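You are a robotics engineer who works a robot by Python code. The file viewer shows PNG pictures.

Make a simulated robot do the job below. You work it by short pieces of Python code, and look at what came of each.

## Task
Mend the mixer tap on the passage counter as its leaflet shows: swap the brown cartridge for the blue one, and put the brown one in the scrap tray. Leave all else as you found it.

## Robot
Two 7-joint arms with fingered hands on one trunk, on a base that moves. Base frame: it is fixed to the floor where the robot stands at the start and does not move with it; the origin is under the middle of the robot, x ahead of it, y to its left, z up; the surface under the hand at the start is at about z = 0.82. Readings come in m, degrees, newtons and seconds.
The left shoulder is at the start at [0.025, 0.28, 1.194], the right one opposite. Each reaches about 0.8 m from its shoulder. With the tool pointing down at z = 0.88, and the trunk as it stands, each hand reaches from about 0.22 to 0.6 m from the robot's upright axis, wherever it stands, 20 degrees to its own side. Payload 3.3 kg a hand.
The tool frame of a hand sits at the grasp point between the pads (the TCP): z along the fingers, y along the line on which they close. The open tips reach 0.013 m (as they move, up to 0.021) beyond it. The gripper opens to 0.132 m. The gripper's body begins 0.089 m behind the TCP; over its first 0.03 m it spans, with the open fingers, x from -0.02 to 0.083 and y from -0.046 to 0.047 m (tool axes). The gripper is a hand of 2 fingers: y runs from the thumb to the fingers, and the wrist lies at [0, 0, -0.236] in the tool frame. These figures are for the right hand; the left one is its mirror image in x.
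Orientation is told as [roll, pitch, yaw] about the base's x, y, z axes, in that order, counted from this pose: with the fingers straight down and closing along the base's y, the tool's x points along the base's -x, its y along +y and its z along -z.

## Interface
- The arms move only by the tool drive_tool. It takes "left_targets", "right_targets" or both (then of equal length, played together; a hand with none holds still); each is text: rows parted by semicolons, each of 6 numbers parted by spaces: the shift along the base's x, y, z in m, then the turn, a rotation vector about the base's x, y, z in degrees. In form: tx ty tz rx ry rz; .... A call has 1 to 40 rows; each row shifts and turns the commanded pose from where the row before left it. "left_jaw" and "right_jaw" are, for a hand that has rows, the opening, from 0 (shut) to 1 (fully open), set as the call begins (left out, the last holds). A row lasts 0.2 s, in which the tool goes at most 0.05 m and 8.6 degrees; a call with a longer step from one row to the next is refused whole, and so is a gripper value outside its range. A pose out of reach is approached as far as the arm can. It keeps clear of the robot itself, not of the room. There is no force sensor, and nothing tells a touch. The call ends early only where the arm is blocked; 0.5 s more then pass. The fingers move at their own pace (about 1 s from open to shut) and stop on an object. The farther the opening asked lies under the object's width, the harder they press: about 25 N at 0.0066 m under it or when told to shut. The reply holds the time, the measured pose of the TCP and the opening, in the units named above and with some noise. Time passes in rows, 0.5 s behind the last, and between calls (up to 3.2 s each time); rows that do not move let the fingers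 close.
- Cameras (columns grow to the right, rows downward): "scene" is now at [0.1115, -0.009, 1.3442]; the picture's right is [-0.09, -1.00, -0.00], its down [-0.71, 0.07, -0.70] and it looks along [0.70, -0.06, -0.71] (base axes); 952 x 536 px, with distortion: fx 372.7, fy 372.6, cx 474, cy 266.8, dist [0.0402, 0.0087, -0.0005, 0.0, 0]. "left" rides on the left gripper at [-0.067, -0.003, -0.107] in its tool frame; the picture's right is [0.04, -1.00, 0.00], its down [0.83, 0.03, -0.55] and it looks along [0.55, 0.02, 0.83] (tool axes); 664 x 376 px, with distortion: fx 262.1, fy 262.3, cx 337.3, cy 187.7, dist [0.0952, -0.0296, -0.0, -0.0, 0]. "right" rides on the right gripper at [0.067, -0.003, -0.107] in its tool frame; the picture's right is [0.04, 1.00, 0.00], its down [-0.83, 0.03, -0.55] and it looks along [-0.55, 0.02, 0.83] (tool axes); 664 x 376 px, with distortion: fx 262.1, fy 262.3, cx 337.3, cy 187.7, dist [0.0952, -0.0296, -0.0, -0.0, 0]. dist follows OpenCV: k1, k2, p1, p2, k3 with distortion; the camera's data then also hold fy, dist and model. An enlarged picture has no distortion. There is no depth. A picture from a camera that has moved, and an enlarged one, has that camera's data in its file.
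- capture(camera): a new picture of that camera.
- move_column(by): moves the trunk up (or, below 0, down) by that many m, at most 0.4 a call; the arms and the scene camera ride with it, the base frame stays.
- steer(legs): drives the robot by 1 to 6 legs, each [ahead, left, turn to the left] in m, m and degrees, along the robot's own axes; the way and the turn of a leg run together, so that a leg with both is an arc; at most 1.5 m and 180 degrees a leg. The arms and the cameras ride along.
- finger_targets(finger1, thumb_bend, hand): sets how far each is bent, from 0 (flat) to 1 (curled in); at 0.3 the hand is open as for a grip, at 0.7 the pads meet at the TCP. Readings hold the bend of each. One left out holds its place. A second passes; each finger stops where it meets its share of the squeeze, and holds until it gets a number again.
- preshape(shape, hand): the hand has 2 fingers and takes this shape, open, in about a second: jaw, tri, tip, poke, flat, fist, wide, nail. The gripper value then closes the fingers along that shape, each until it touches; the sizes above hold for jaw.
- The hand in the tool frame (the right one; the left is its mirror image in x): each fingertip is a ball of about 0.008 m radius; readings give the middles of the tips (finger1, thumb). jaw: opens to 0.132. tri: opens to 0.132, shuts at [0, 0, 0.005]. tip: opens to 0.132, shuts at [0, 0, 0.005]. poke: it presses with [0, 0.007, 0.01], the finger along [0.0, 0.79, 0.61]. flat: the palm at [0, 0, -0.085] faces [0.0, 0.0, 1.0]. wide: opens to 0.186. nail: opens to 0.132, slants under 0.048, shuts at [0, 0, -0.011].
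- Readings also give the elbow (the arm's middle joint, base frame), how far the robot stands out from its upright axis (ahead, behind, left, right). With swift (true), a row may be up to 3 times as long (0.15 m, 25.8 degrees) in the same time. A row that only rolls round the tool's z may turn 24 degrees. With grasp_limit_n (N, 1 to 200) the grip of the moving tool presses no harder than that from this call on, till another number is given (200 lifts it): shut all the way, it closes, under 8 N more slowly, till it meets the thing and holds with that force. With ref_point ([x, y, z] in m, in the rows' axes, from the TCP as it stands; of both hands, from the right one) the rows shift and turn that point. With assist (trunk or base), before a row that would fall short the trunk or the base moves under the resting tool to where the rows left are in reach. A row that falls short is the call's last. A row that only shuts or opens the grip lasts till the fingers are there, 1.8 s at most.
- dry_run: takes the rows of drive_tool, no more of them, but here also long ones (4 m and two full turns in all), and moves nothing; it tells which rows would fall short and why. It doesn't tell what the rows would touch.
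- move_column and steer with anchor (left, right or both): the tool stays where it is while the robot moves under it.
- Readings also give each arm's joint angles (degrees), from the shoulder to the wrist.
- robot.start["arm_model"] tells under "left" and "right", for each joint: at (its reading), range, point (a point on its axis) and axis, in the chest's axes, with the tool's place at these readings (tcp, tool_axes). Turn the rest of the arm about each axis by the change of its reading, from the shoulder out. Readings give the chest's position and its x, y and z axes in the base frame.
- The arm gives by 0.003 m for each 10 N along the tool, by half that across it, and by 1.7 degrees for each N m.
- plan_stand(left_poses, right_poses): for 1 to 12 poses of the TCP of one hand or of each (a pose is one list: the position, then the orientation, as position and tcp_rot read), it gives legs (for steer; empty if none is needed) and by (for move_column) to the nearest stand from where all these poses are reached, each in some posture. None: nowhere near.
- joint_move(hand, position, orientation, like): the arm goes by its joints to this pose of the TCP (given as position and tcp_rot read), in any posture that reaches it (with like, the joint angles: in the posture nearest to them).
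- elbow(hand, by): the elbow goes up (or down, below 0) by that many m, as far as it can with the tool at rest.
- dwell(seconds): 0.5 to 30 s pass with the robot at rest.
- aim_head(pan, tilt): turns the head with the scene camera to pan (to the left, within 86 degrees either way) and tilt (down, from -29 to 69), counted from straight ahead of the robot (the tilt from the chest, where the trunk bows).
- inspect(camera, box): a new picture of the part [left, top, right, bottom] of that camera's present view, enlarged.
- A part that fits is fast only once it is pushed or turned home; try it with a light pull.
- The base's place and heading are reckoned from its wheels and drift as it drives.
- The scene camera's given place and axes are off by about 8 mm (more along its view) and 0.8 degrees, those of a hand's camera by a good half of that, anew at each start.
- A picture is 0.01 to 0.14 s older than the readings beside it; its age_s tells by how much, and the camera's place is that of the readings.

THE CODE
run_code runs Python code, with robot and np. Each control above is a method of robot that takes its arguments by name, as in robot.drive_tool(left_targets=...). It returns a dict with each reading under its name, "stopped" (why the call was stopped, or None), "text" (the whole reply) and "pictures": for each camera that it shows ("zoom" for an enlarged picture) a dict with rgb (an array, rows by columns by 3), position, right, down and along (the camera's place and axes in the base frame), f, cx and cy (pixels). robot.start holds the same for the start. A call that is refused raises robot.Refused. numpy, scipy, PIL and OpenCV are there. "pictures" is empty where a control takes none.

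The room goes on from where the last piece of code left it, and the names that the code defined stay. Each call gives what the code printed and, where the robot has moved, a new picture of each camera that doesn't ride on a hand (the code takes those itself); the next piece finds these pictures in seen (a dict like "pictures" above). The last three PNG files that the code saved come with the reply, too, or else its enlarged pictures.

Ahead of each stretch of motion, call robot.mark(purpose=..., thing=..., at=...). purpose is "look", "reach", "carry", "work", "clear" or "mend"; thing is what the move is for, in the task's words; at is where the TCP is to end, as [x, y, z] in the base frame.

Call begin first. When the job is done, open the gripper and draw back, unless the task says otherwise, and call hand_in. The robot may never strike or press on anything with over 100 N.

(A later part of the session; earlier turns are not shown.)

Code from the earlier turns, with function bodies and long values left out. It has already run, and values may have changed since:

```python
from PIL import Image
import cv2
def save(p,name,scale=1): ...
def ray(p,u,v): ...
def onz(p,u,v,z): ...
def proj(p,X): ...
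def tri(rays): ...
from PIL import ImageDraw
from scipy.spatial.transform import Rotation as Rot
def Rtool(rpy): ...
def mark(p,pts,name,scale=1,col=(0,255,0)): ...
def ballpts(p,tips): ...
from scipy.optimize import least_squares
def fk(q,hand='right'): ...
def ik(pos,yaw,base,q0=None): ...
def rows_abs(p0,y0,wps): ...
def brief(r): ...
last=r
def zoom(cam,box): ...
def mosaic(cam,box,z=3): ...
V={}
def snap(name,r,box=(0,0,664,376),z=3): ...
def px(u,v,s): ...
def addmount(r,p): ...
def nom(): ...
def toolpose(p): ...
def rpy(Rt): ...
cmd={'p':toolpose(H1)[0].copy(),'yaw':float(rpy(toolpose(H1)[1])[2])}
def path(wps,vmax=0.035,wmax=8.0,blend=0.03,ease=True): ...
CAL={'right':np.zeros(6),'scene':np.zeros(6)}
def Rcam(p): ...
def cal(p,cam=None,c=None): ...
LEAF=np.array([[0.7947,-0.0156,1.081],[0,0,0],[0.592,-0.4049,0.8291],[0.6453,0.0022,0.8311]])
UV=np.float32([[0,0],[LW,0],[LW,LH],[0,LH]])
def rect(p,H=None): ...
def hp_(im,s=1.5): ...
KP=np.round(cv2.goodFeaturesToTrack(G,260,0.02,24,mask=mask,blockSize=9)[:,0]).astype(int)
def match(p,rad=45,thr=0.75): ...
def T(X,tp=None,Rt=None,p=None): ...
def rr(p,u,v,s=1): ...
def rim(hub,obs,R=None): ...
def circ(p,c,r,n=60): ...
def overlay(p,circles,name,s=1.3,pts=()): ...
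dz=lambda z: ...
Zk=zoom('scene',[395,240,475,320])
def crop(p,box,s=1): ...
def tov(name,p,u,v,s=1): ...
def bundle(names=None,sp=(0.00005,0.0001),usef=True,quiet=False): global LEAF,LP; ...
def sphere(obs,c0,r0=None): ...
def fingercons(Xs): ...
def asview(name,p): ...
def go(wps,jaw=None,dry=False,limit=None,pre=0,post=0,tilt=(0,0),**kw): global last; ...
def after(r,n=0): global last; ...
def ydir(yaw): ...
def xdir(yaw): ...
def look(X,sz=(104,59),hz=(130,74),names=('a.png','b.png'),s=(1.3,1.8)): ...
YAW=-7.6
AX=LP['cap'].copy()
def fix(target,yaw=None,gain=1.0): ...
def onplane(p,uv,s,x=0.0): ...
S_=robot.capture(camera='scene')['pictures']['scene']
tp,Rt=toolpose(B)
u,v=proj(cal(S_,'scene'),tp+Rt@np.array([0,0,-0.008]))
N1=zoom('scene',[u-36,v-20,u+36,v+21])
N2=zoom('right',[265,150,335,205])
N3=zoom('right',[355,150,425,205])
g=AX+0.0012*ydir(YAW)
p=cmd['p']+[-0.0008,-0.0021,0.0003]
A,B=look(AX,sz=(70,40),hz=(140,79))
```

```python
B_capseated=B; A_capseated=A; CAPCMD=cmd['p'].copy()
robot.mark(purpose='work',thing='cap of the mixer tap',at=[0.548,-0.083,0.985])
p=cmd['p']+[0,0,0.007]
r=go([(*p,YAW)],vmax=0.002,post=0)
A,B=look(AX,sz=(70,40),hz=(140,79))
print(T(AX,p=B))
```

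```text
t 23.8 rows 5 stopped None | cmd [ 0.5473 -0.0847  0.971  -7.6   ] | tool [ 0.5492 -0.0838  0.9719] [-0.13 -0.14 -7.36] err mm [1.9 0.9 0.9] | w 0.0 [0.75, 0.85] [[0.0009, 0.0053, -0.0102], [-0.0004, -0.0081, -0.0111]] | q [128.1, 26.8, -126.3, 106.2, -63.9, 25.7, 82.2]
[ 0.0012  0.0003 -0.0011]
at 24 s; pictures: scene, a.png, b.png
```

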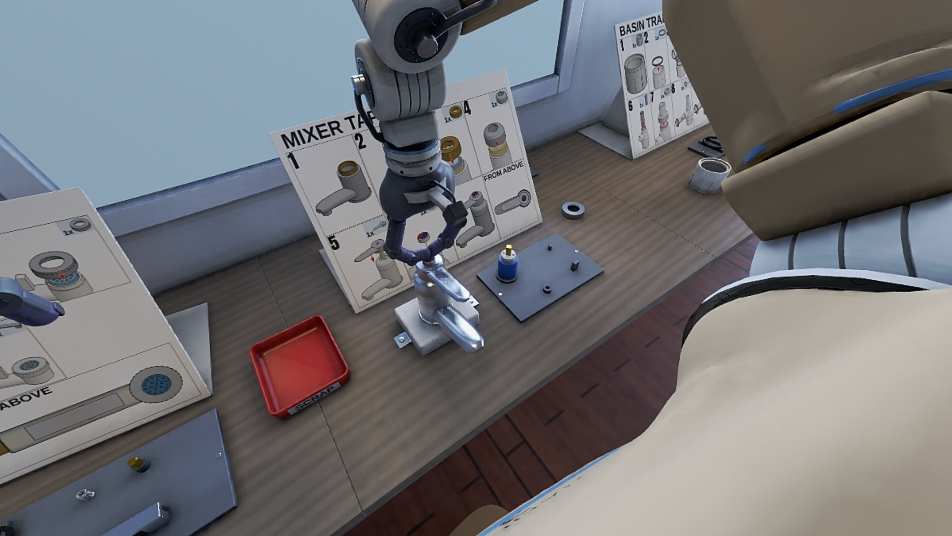

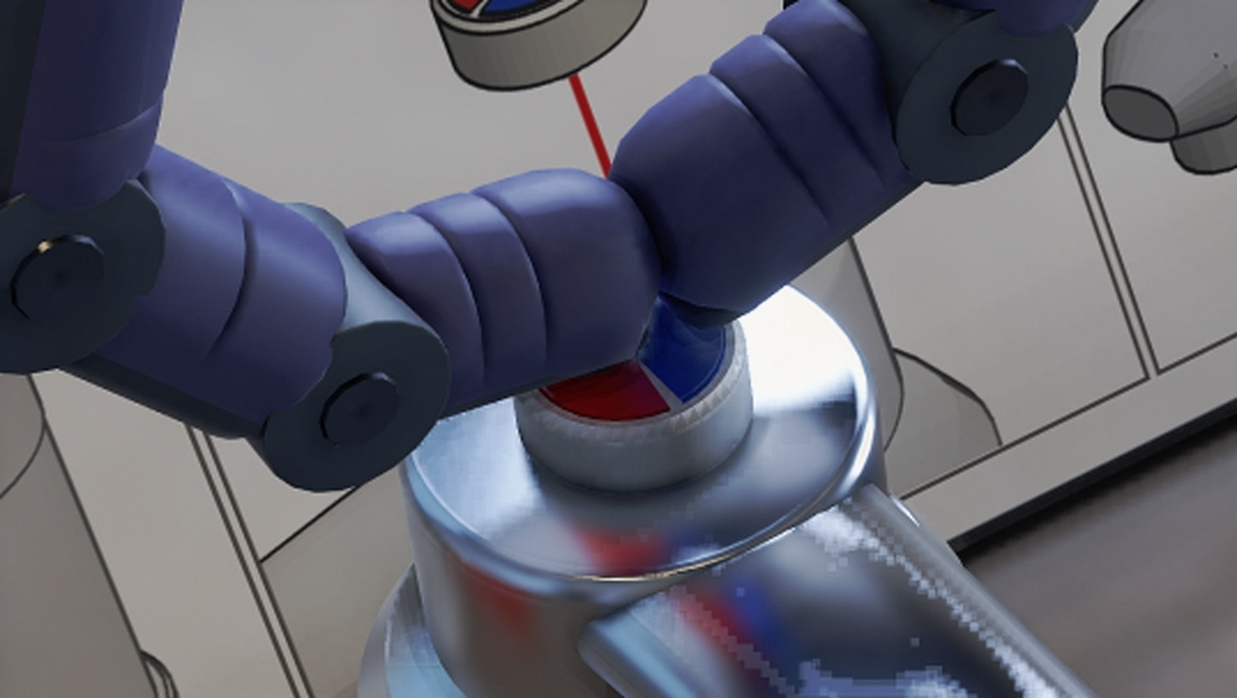

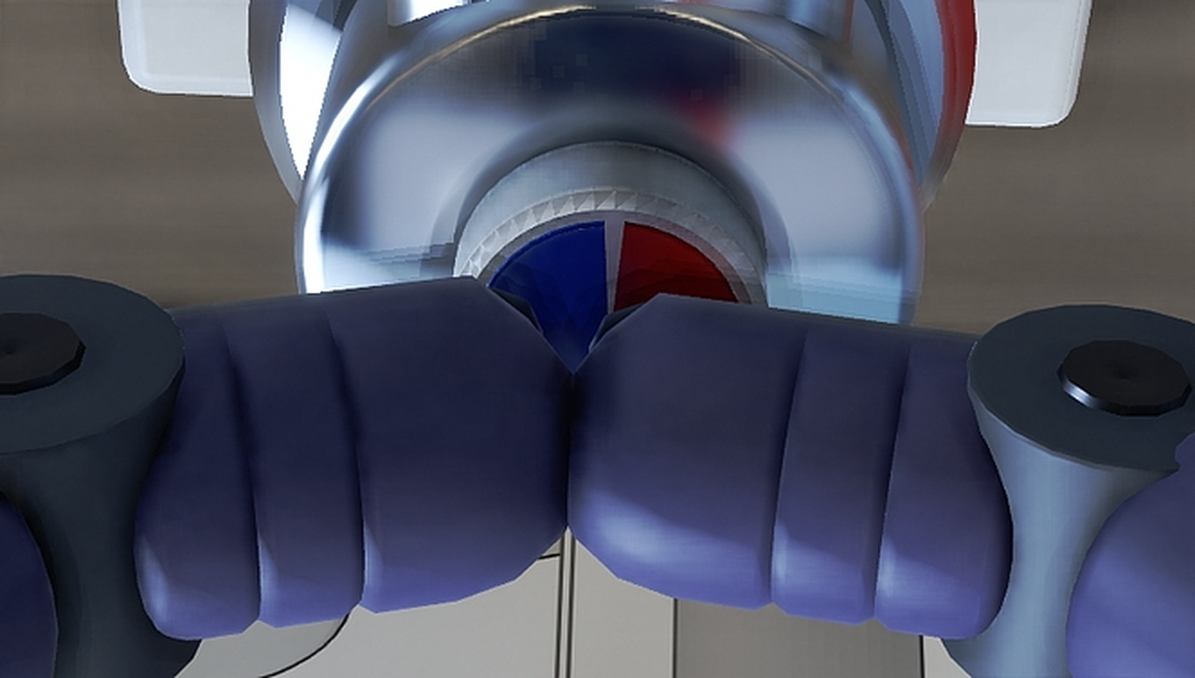

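```python
robot.mark(purpose='reach',thing='lever of the mixer tap',at=[0.548,-0.0833,0.960])
p=cmd['p']+[-0.0008,0.0003,0.016]
r=go([(*p,YAW)],jaw=0.4,vmax=0.01)
r=robot.preshape(shape='jaw',hand='right'); after(r)
r=go([(p[0],p[1],0.9595,YAW)],jaw=0.45,vmax=0.008,post=3)
A,B=look(AX-[0,0,0.018],sz=(100,57),hz=(200,113))
print(T(AX,p=B))
```

```text
t 24.8 rows 3 stopped None | cmd [ 0.5465 -0.0844  0.987  -7.6   ] | tool [ 0.5471 -0.0821  0.9889] [-0.1  -0.13 -7.35] err mm [0.7 2.3 1.9] | w 0.0517 [0.57, 0.4] [[0.0006, 0.0338, -0.0082], [0.0003, -0.035, -0.0081]] | q [130.1, 26.9, -125.4, 106.0, -65.4, 27.9, 81.7]
t 25.7 rows 0 stopped None | cmd [ 0.5465 -0.0844  0.987  -7.6   ] | tool [ 0.5472 -0.0823  0.9886] [-0.12 -0.1  -7.35] err mm [0.7 2.1 1.6] | w 0.1259 [0.3, 0.32] [[-0.0002, 0.0736, 0.0048], [-0.0004, -0.0727, 0.0049]] | q [130.1, 26.9, -125.4, 105.9, -65.4, 27.9, 81.7]
t 27.8 rows 8 stopped None | cmd [ 0.5465 -0.0844  0.9595 -7.6   ] | tool [ 0.548  -0.0841  0.9591] [-0.1  -0.17 -7.35] err mm [ 1.5  0.3 -0.4] | w 0.0573 [0.54, 0.52] [[-0.0007, 0.0347, 0.0054], [0.0008, -0.0382, 0.0038]] | q [126.2, 27.2, -126.0, 106.5, -63.7, 23.7, 82.3]
[ 0.      0.0008 -0.0139]
at 28 s; pictures: scene, a.png, b.png
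```

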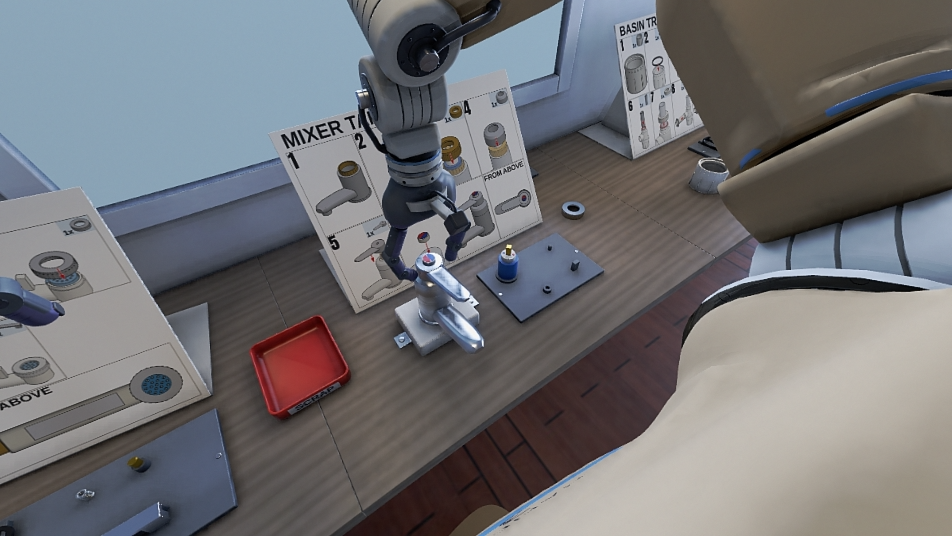

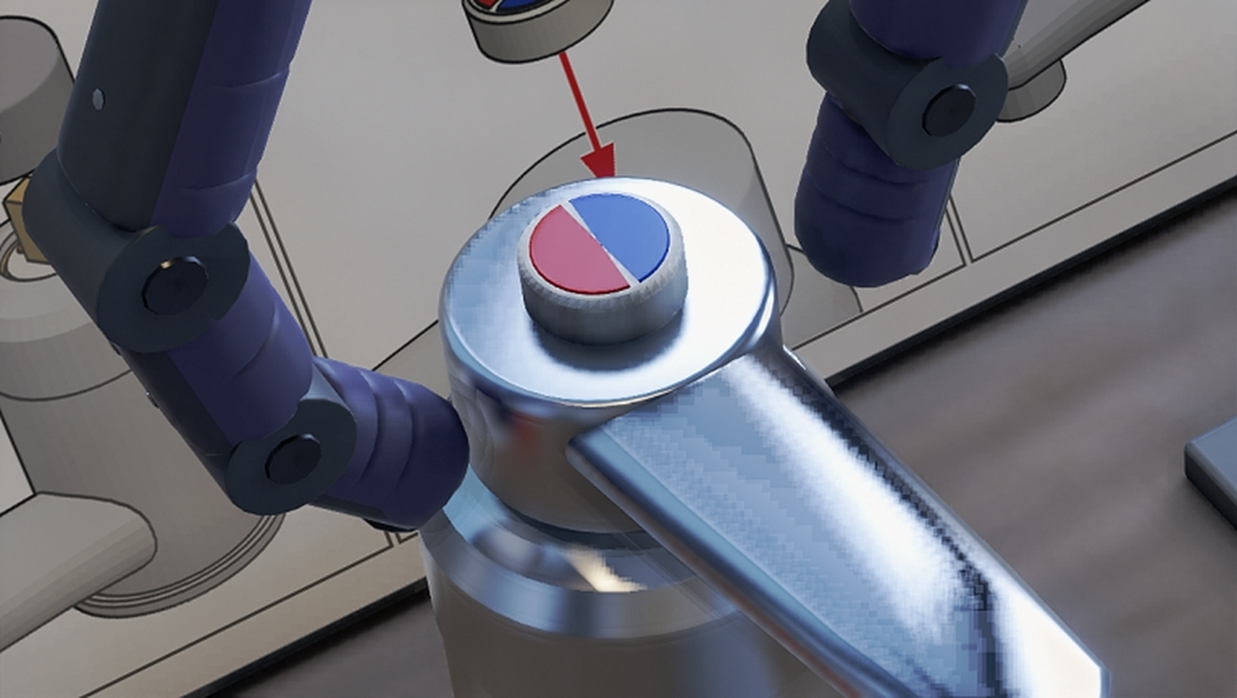

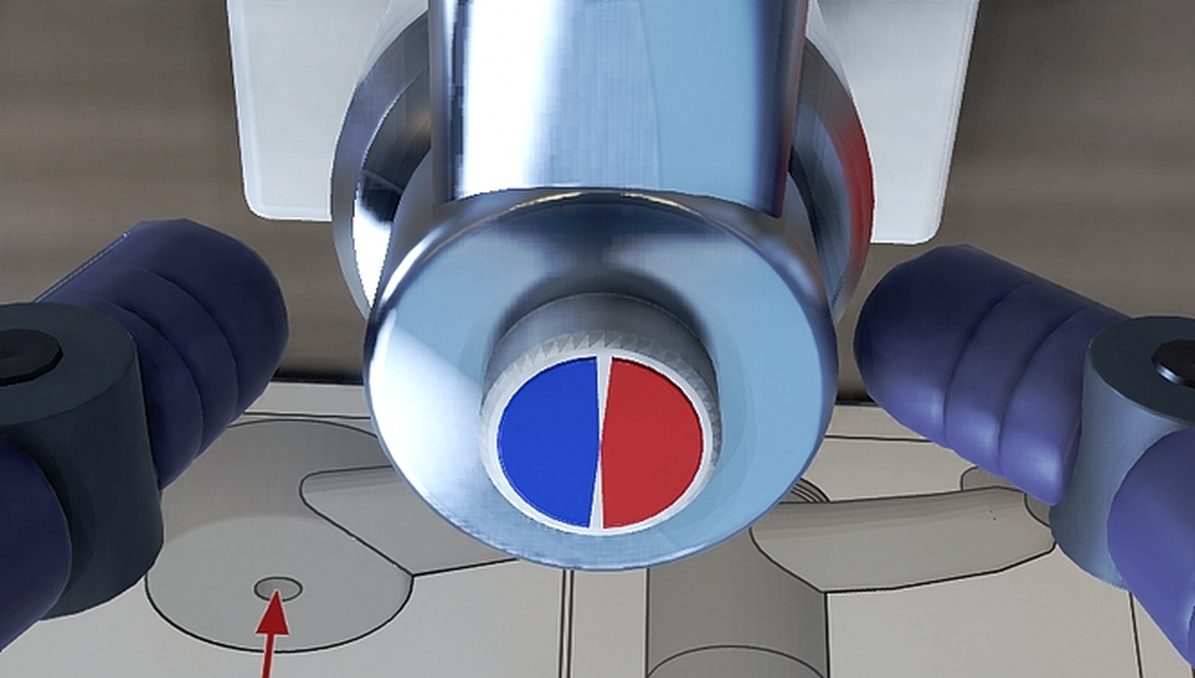

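```python
def kp3():
    Hm=cv2.getPerspectiveTransform(UV,np.float32([[(X-LEAF[3])@e for e in LB] for X in LEAF]))
    q=cv2.perspectiveTransform(KP[None].astype(np.float64),Hm)[0]; return LEAF[3]+q@LB
def leafbasis():
    a=LEAF[2]-LEAF[3]; a/=np.linalg.norm(a); b=LEAF[0]-LEAF[3]; b-=a*(a@b); b/=np.linalg.norm(b); return np.array([a,b])
LB=leafbasis(); KP3=kp3()
def pnp(m):
    """camera correction (in place of CAL) that fits this view to the leaflet"""
    if 'ob' not in m: m['ob']=match(m)
    ids=np.array(list(m['ob'])); uv=np.array(list(m['ob'].values()))
    def f(c):
        q=cal(m,c=c); Y=(KP3[ids]-q['position'])@np.array([q['right'],q['down'],q['along']]).T
        return np.r_[(np.c_[q['cx']+q['f']*Y[:,0]/Y[:,2],q['cy']+q['f']*Y[:,1]/Y[:,2]]-uv).ravel()/0.2,(c-CAL[m['cam']])/np.r_[[0.001]*3,[0.002]*3]]
    s=least_squares(f,CAL[m['cam']],x_scale=0.001,loss='soft_l1'); m['c']=s.x
    d=s.x-CAL[m['cam']]; print('pnp',m['cam'],'n',len(ids),'rms',np.sqrt(np.mean(s.fun[:-6]**2)*2).round(2)*0.2,'d mm',np.round(d[:3]*1000,2),'deg',np.round(np.degrees(d[3:]),3))
    return s.x
def vtool(m):
    """tool pose by sight"""
    q=cal(m,c=m['c']); R2=np.array([q['right'],q['down'],q['along']]).T; c=CAL['right']
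    Rc=R2@Rot.from_rotvec(c[3:]).as_matrix().T
    return toolpose({'position':q['position']-Rc@c[:3],'right':Rc[:,0],'down':Rc[:,1],'along':Rc[:,2]})
p=cmd['p']+[0,0.0007,0]
r=go([(*p,YAW)],jaw=0.0,limit=25,post=6)
m=snap('h5',last); pnp(m); tp,Rt=vtool(m); print(tp,rpy(Rt))
for n in ('h1','h2','h3','h4'): pnp(V[n])
A,B=look(AX-[0,0,0.018],sz=(100,57),hz=(200,113)); A_lev,B_lev=A,B; LEVCMD=cmd['p'].copy()
```

```text
t 30.3 rows 7 stopped None | cmd [ 0.5465 -0.0837  0.9595 -7.6   ] | tool [ 0.5483 -0.0834  0.9599] [-0.13  0.01 -7.44] err mm [1.8 0.2 0.4] | w 0.0351 [0.6, 0.6] [[-0.0009, 0.0235, 0.0048], [0.0007, -0.0245, 0.0039]] | q [126.0, 27.1, -126.0, 106.5, -63.6, 23.7, 82.4]
matches 59 rms px 0.12
pnp right n 59 rms 0.128 d mm [-0.87 -0.67  0.09] deg [-0.052  0.005 -0.025]
[ 0.5478 -0.0842  0.9596] [-0.1413 -0.0414 -7.4186]
pnp right n 147 rms 0.07600000000000001 d mm [ 0.34 -0.12  0.15] deg [-0.089 -0.016 -0.011]
pnp right n 101 rms 0.09000000000000001 d mm [ 0.12  0.17 -0.16] deg [ 0.011  0.02  -0.028]
pnp right n 74 rms 0.10800000000000001 d mm [-0.62  0.02 -0.05] deg [ 0.078 -0.012  0.079]
pnp right n 73 rms 0.17600000000000002 d mm [ 0.29 -0.21  0.03] deg [0.039 0.086 0.049]
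at 30 s; pictures: scene, a.png, b.png
```

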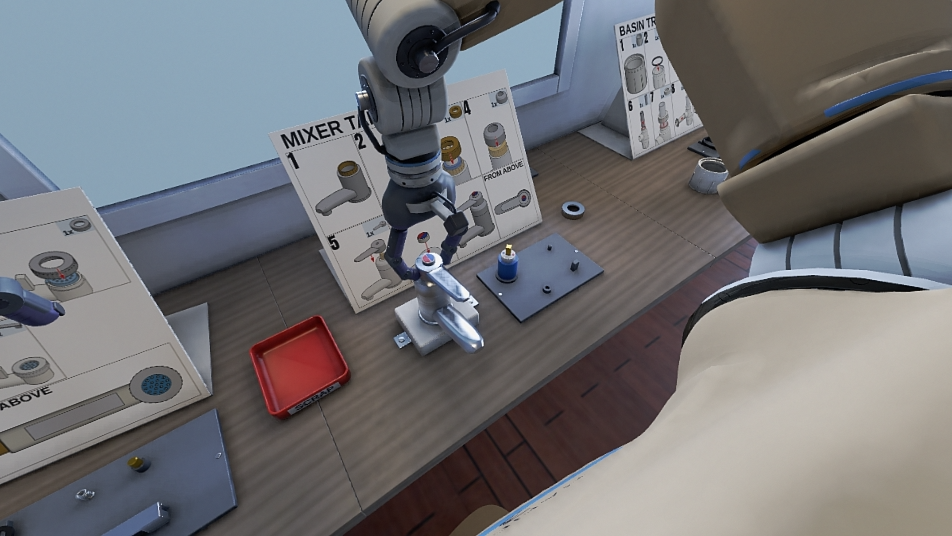

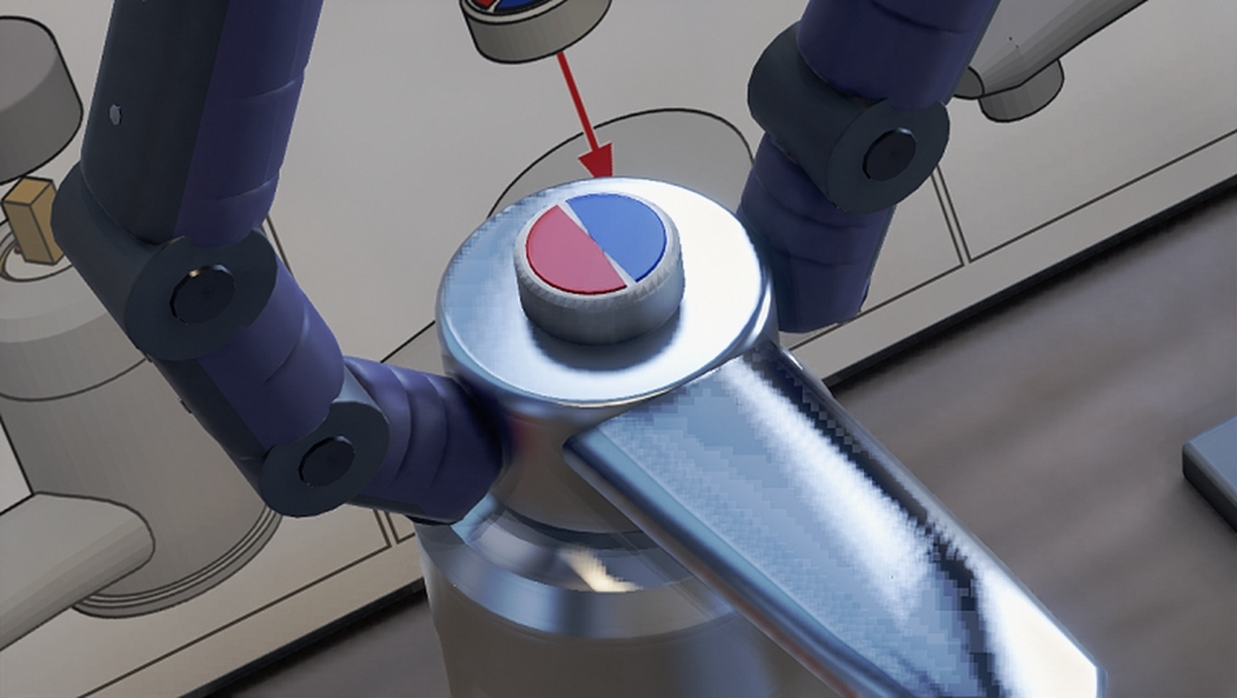

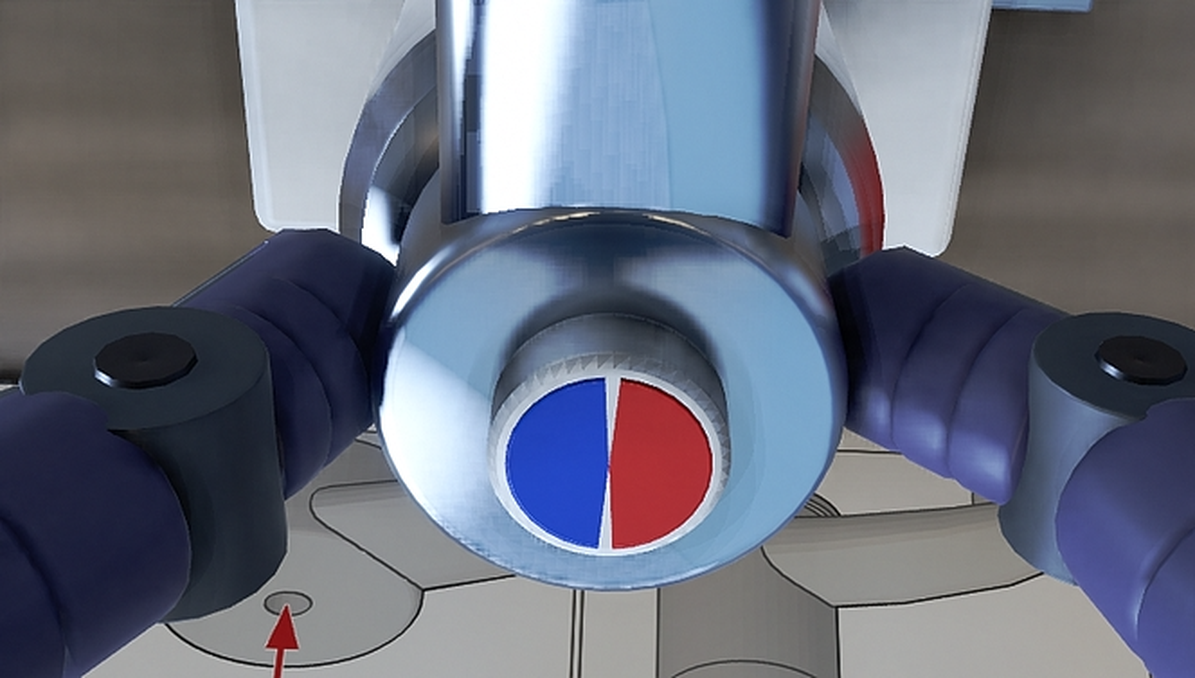

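```python
robot.mark(purpose='work',thing='lever of the mixer tap',at=[0.548,-0.0833,0.99])
p=cmd['p']+[0,0,0.005]
r=go([(*p,YAW)],vmax=0.002,post=1)
A,B=look(AX-[0,0,0.018],sz=(100,57),hz=(200,113))
```

```text
t 31.6 rows 5 stopped None | cmd [ 0.5465 -0.0837  0.9645 -7.6   ] | tool [ 0.5479 -0.0838  0.9639] [-0.16 -0.23 -7.28] err mm [ 1.4 -0.1 -0.6] | w 0.0346 [0.6, 0.6] [[-0.0009, 0.0235, 0.0048], [0.0007, -0.0245, 0.0039]] | q [126.7, 27.2, -125.6, 106.7, -64.1, 24.2, 82.5]
at 32 s; pictures: scene, a.png, b.png
```

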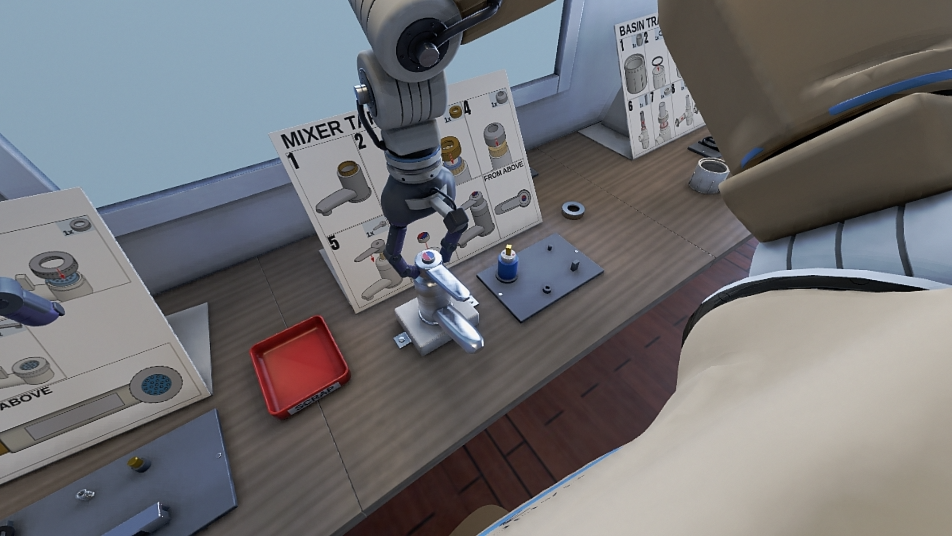

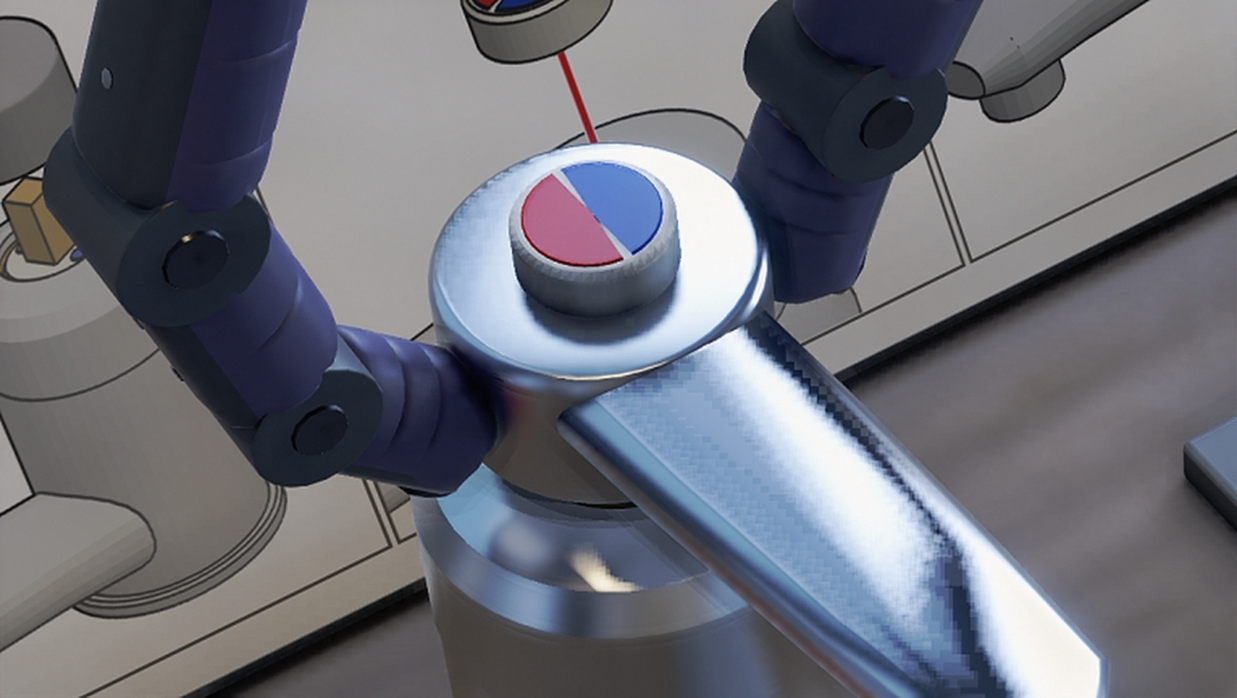

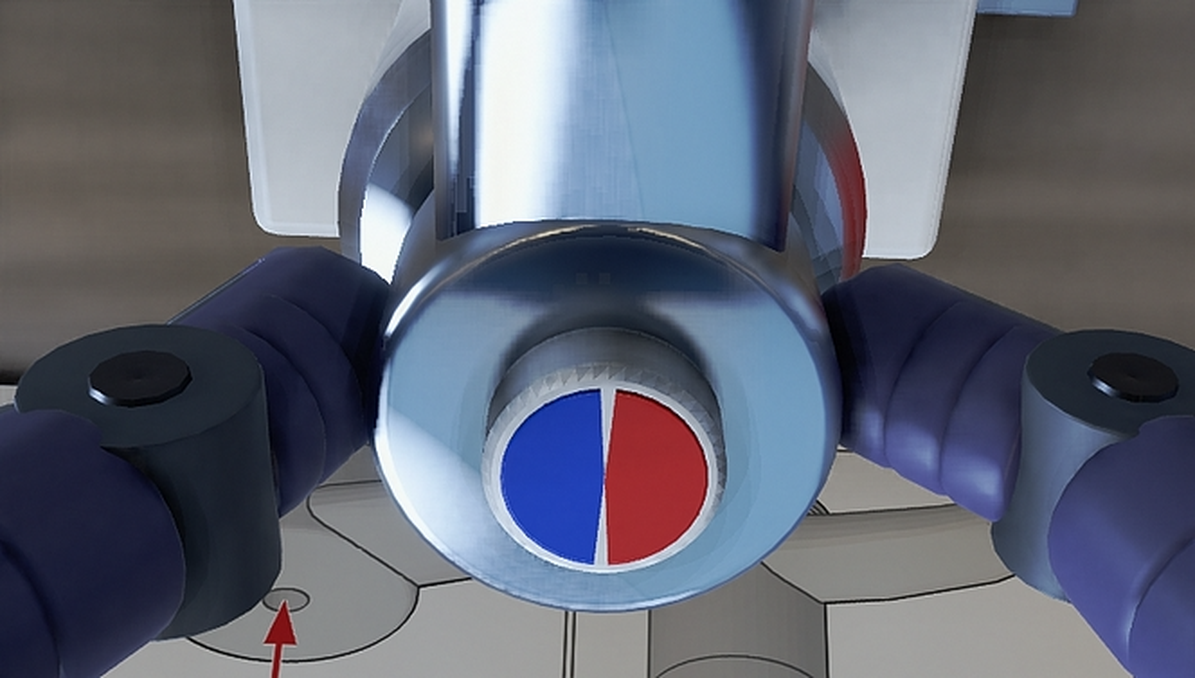

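```python
p=cmd['p']+[0,0,0.028]
r=go([(*p,YAW)],vmax=0.007,post=1)
A,B=look(AX+[-0.02,0,-0.005],sz=(150,85),hz=(330,186),s=(1.4,2))
m=snap('h6',last); pnp(m); tp,Rt=vtool(m); print(tp,rpy(Rt))
```

```text
t 33.0 rows 7 stopped None | cmd [ 0.5465 -0.0837  0.9925 -7.6   ] | tool [ 0.5477 -0.0832  0.9937] [-0.21 -0.17 -7.4 ] err mm [1.2 0.5 1.2] | w 0.0344 [0.6, 0.6] [[-0.0009, 0.0235, 0.0048], [0.0007, -0.0245, 0.0039]] | q [130.2, 27.0, -124.2, 105.6, -66.8, 28.4, 81.3]
matches 75 rms px 0.12
pnp right n 75 rms 0.132 d mm [-0.04 -0.09  0.41] deg [-0.06   0.056  0.091]
[ 0.548  -0.0831  0.9934] [-0.1107 -0.2245 -7.4421]
at 33 s; pictures: scene, a.png, b.png
```

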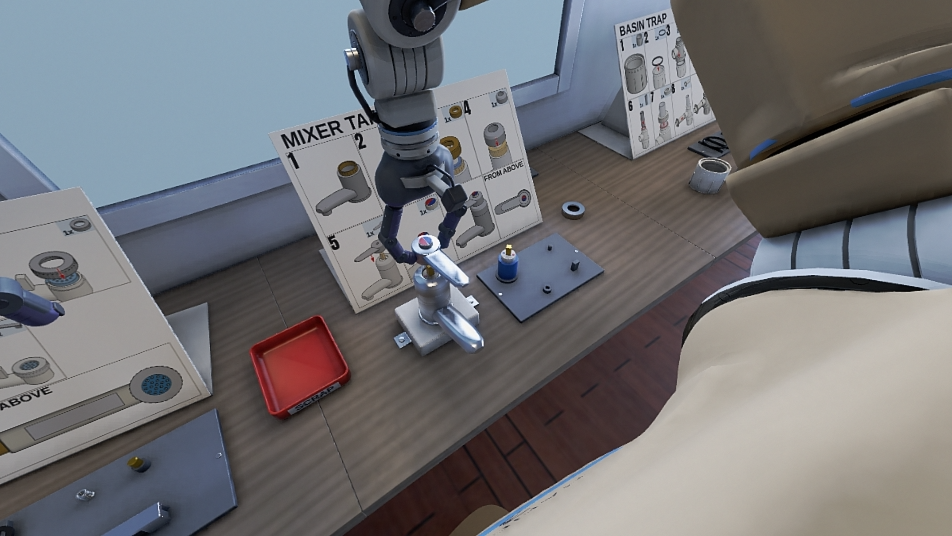

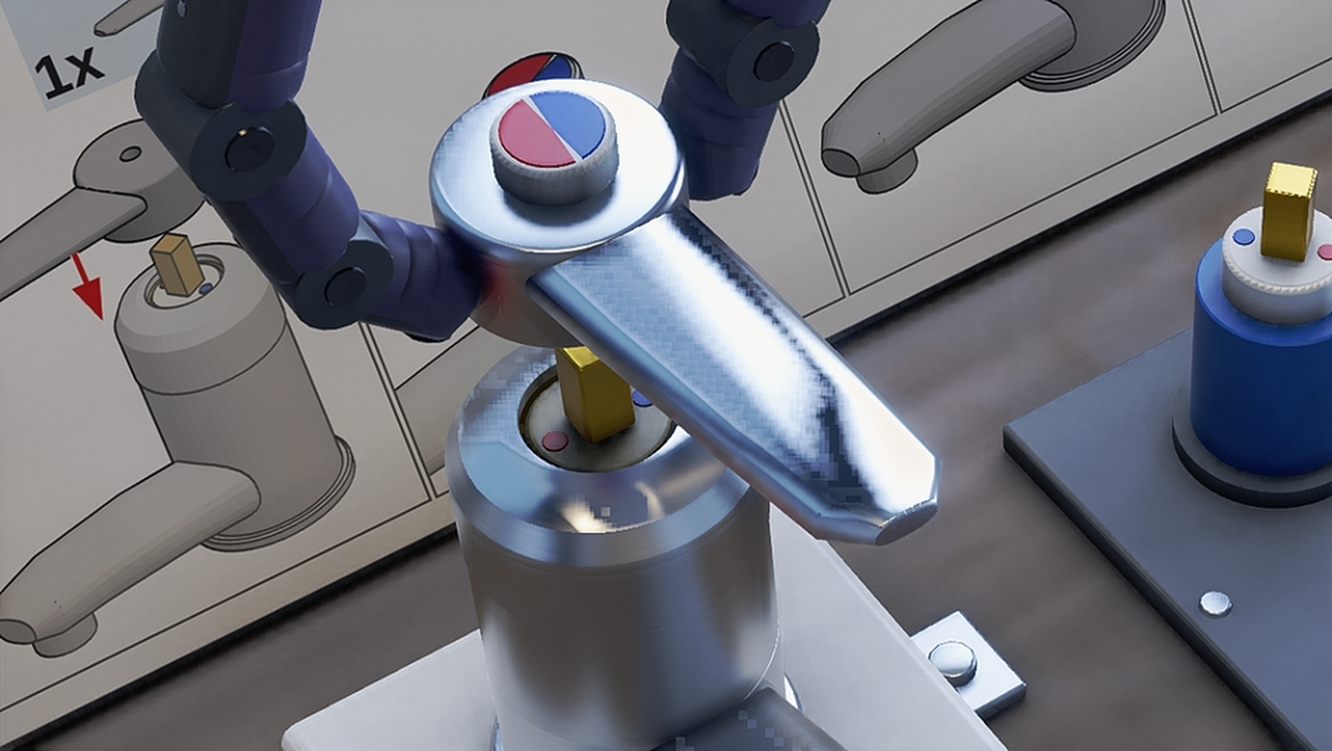

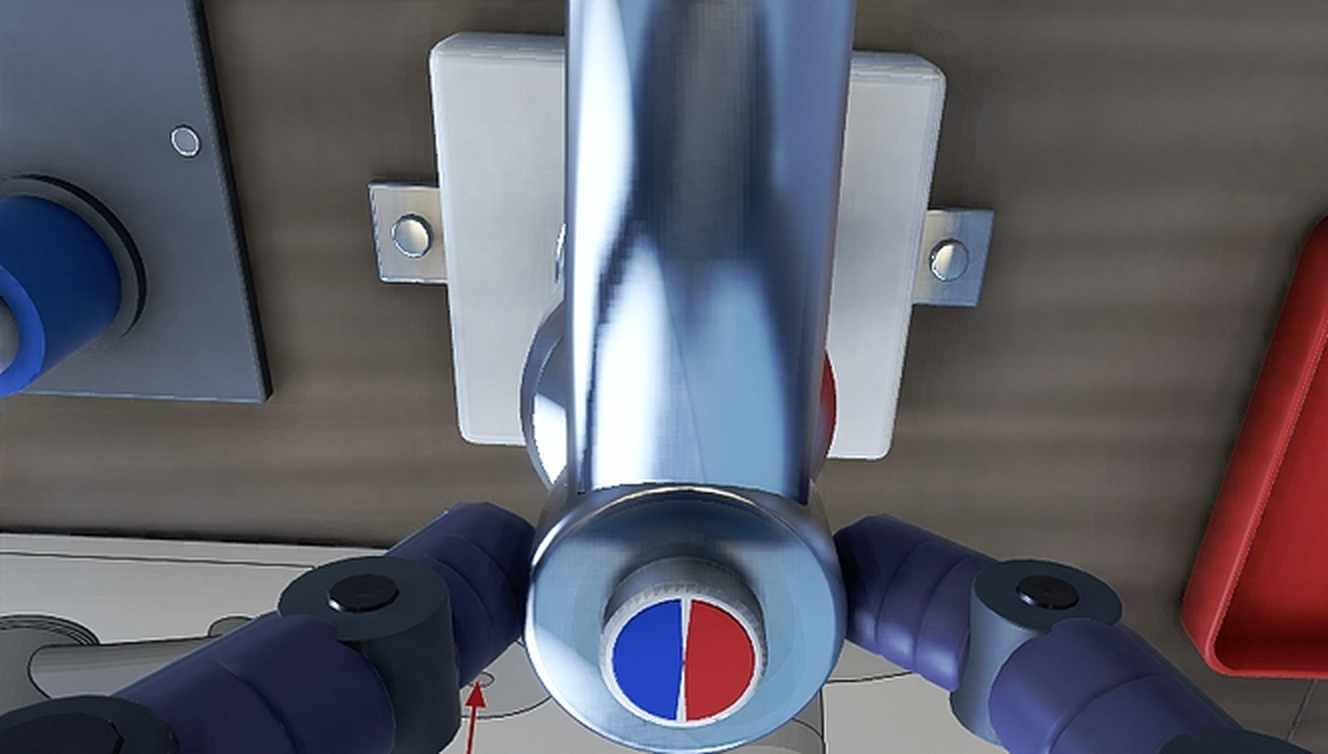

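```python
def capcentre(p):
    im=p['rgb'].astype(int); R_,G_,B_=im[...,0],im[...,1],im[...,2]
    red=((R_>100)&(R_>1.7*G_)&(R_>1.4*B_)).astype(np.uint8); blue=((B_>120)&(B_>2.2*R_)&(B_>1.6*G_)).astype(np.uint8)
    out=[]
    for mk in (red,blue):
        n,lab,stt,cen=cv2.connectedComponentsWithStats(mk); out.append((stt[1:,4],cen[1:]))
    return out
def capn(p,guess):
    res=[]
    for ar,cen in capcentre(p):
        d=np.linalg.norm(cen-guess,axis=1); ok=(ar>200)&(d<p['f']*0.08); i=np.argmax(ar*ok); res.append((cen[i]-[p['cx'],p['cy']])/p['f'])
    return np.array(res)
for n in ('h5','h6'):
    m=V[n]; tp,Rt=toolpose(m); g=proj(cal(m),tp+Rt@np.array([0,0,-0.0135])); print(n,capn(m,g).ravel()*115,'mm')
print(tri([rr(A,908,523,1.4)]+[rr(A,908,523,1.4)]) if False else '')
X1=onz(cal(Zk),*px(1033,598,1.5),0.972); print('tip seated',X1)
PEG=LP['peg'].copy(); POST=LP['sq'].copy(); d=POST-PEG; LYAW=np.degrees(np.arctan2(-d[1],-d[0])); print(PEG,POST,LYAW)
robot.mark(purpose='carry',thing='lever of the mixer tap',at=[PEG[0],PEG[1],0.845])
off=np.array([-0.0012,-0.0005,0])
r=go([(0.545+off[0],-0.13,1.0,YAW),(PEG[0]+off[0],PEG[1]+off[1],0.965,YAW),(PEG[0]+off[0],PEG[1]+off[1],0.868,YAW)],vmax=0.035,blend=0.05,post=2)
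A,B=look(PEG+[-0.02,0,0.015],sz=(110,62),hz=(330,186),s=(1.4,2))
m=snap('h7',last); pnp(m); tp,Rt=vtool(m); print(tp,rpy(Rt))
```

```text
h5 [ 1.8666  2.2337 -4.8297  1.9625] mm
h6 [ 1.9991  1.8341 -4.7042  1.5828] mm

tip seated [ 0.4581 -0.0741  0.972 ]
[ 0.5266 -0.3439  0.841 ] [ 0.4625 -0.3361  0.8495] -6.931853970875842
t 35.9 rows 13 stopped None | cmd [ 0.5254 -0.3444  0.868  -7.6   ] | tool [ 0.5259 -0.3445  0.8672] [-0.37  0.24 -7.32] err mm [ 0.5 -0.1 -0.8] | w 0.0344 [0.6, 0.6] [[-0.0009, 0.0235, 0.0048], [0.0007, -0.0245, 0.0039]] | q [114.4, 62.0, -130.4, 87.3, -70.7, 11.1, 30.7]
matches 15 rms px 0.13
pnp right n 15 rms 0.148 d mm [ 2.03  0.2  -0.19] deg [-0.069 -0.054  0.082]
[ 0.5262 -0.3426  0.8676] [-0.3725  0.1705 -7.4165]
at 36 s; pictures: scene, a.png, b.png
```

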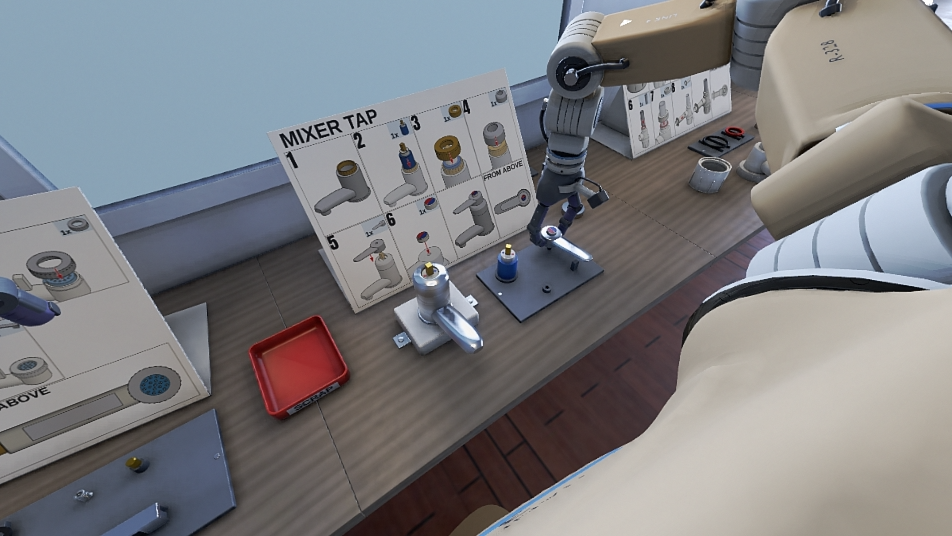

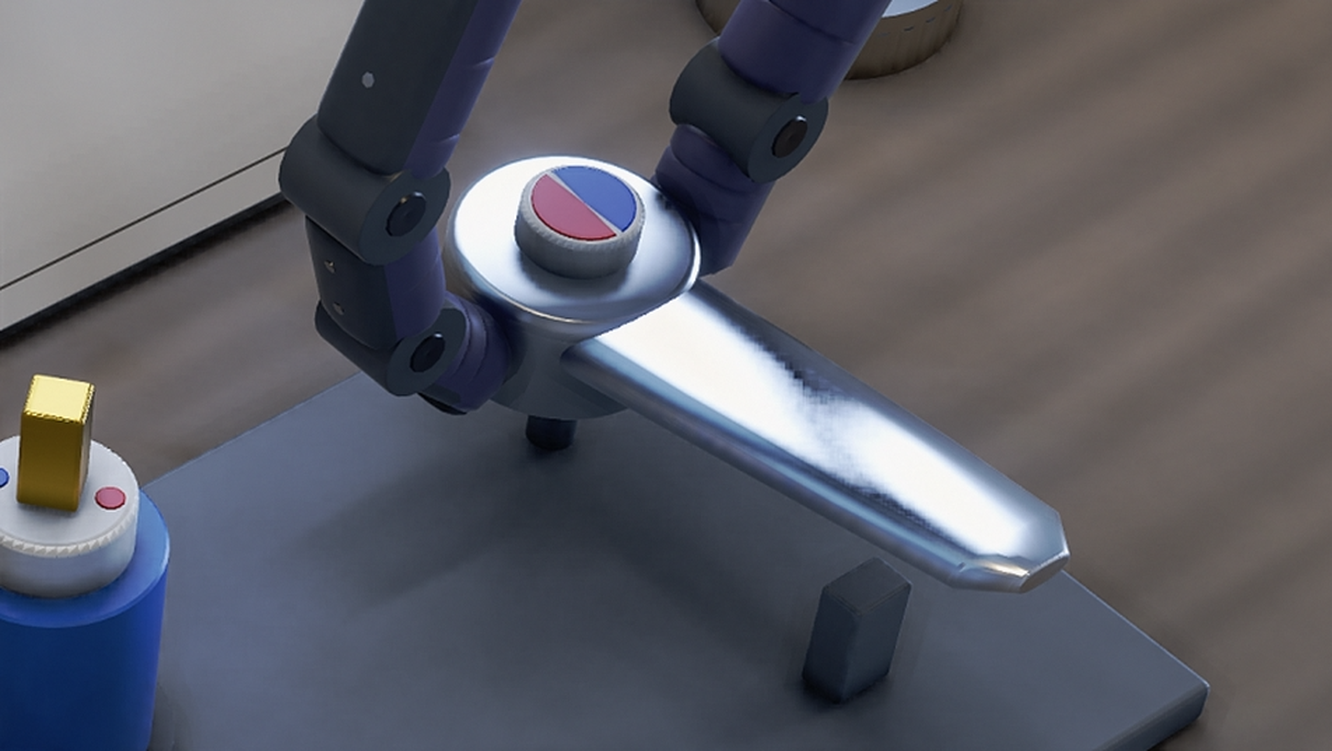

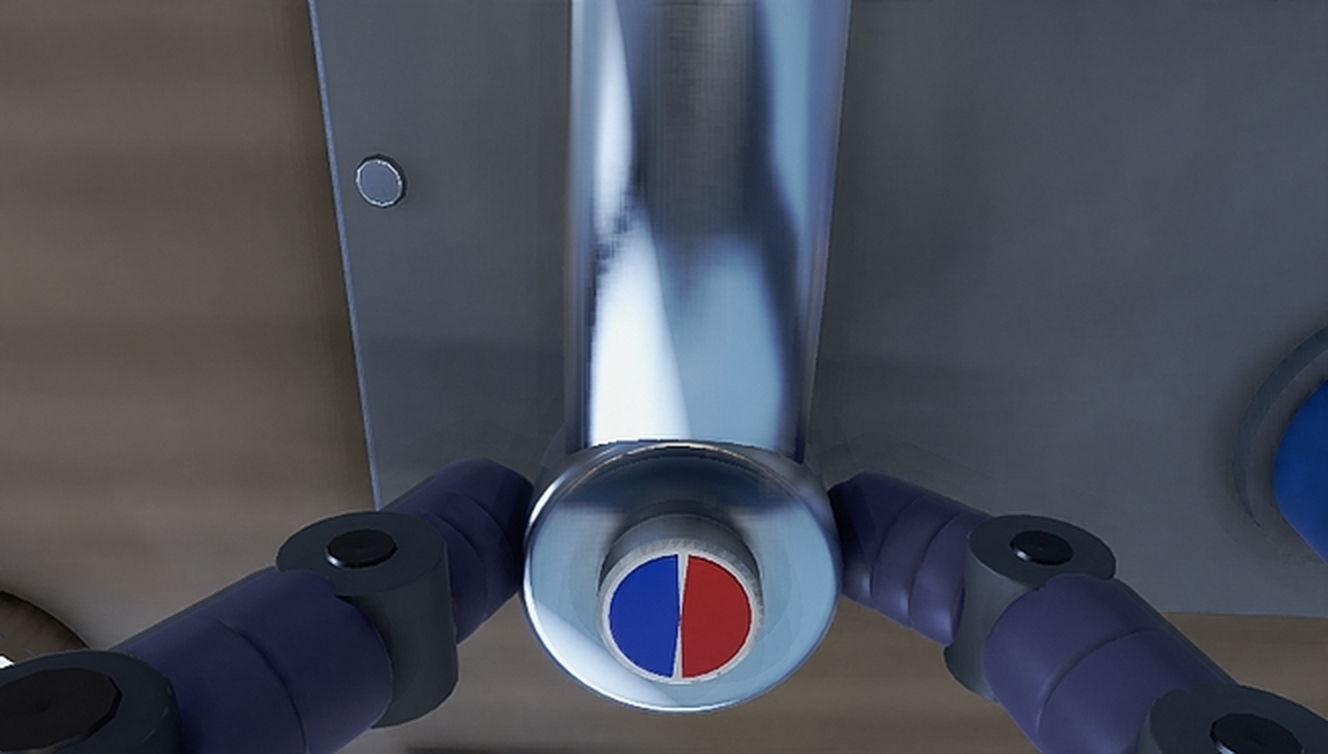

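```python
def sview(name,box=(260,60,560,320)):
    s=mosaic('scene',box,4); V[name]=s; pnp(s); return s
def rc(p,m,u,v,s=1): return ray(cal(p,c=m['c']),*px(u,v,s))
s7=sview('s7'); pnp(V['s2']); h7=V['h7']
tp,Rt=toolpose(h7); g=proj(cal(h7),tp+Rt@np.array([0,0,-0.0135])); print(capn(h7,g).ravel()*115)
print('screw R by hand cam',onz(cal(B,c=h7['c']),*px(380,181,2),LP['scrR'][2]),onz(cal(B),*px(380,181,2),LP['scrR'][2]),LP['scrR'])
C,e=tri([rc(A,s7,584,203,1.4),rc(B,h7,681,617,2)]); print('cap',C,e,'peg',PEG)
def onvert(o,d,P0,yaw):
    n=ydir(yaw); return o+d*((P0-o)@n)/(d@n)
t0=onvert(*rc(Zk,V['s2'],1033,598,1.5),AX,-7.4); t1=onvert(*rc(A,s7,1044,571,1.4),C,-7.4)
for t,c in ((t0,AX),(t1,C)): v=t-c; print(v,np.linalg.norm(v),np.degrees(np.arctan2(v[2],np.hypot(*v[:2]))))
print('peg foot',onz(cal(A,c=s7['c']),*px(549,434,1.4),0.8285))
def overlay(p,circles,name,s=1.3,pts=(),c=None):
    q=cal(p,c=c)
    im=Image.fromarray(p['rgb']).resize((int(p['rgb'].shape[1]*s),int(p['rgb'].shape[0]*s)),Image.LANCZOS); d=ImageDraw.Draw(im)
    for c_,r_ in circles:
        for t in np.linspace(0,2*np.pi,60):
            u,v=(proj(q,np.array(c_)+r_*np.array([np.cos(t),np.sin(t),0]))+0.5)*s-0.5; d.ellipse([u-0.8,v-0.8,u+0.8,v+0.8],fill=(0,255,0))
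    for X in pts:
        u,v=(proj(q,X)+0.5)*s-0.5; d.line([u-5,v,u+5,v],fill=(255,255,0)); d.line([u,v-5,u,v+5],fill=(255,255,0))
    im.save(name)
overlay(A,[(np.r_[PEG[:2],0.8285],0.0038),(C-[0,0,0.030],0.018),(C-[0,0,0.0085],0.018)],'a.png',1.4,pts=[POST,C],c=s7['c'])
Zs=zoom('scene',[395,250,470,310]); Zs['cam']='scene'; save(Zs,'b.png',1.4)
```

```text
matches 168 rms px 0.06
pnp scene n 168 rms 0.064 d mm [ 0.2  -0.17  0.03] deg [-0.012 -0.002  0.003]
pnp scene n 131 rms 0.084 d mm [-0.01 -0.02 -0.01] deg [-0.002  0.004  0.003]
[ 2.0087  1.9417 -4.6726  1.7056]
screw R by hand cam [ 0.4879 -0.3782  0.8293] [ 0.4875 -0.3801  0.8293] [ 0.4879 -0.3781  0.8293]
cap [ 0.526  -0.3414  0.8814] [0.0, 0.0] peg [ 0.5266 -0.3439  0.841 ]
[-0.0936  0.0122  0.0051] 0.09456697089172858 3.0612388421636307
[-0.0929  0.0121 -0.0019] 0.09370243556115289 -1.1435016521726906
peg foot [ 0.5275 -0.3456  0.8285]
at 36 s; pictures: a.png, b.png
```

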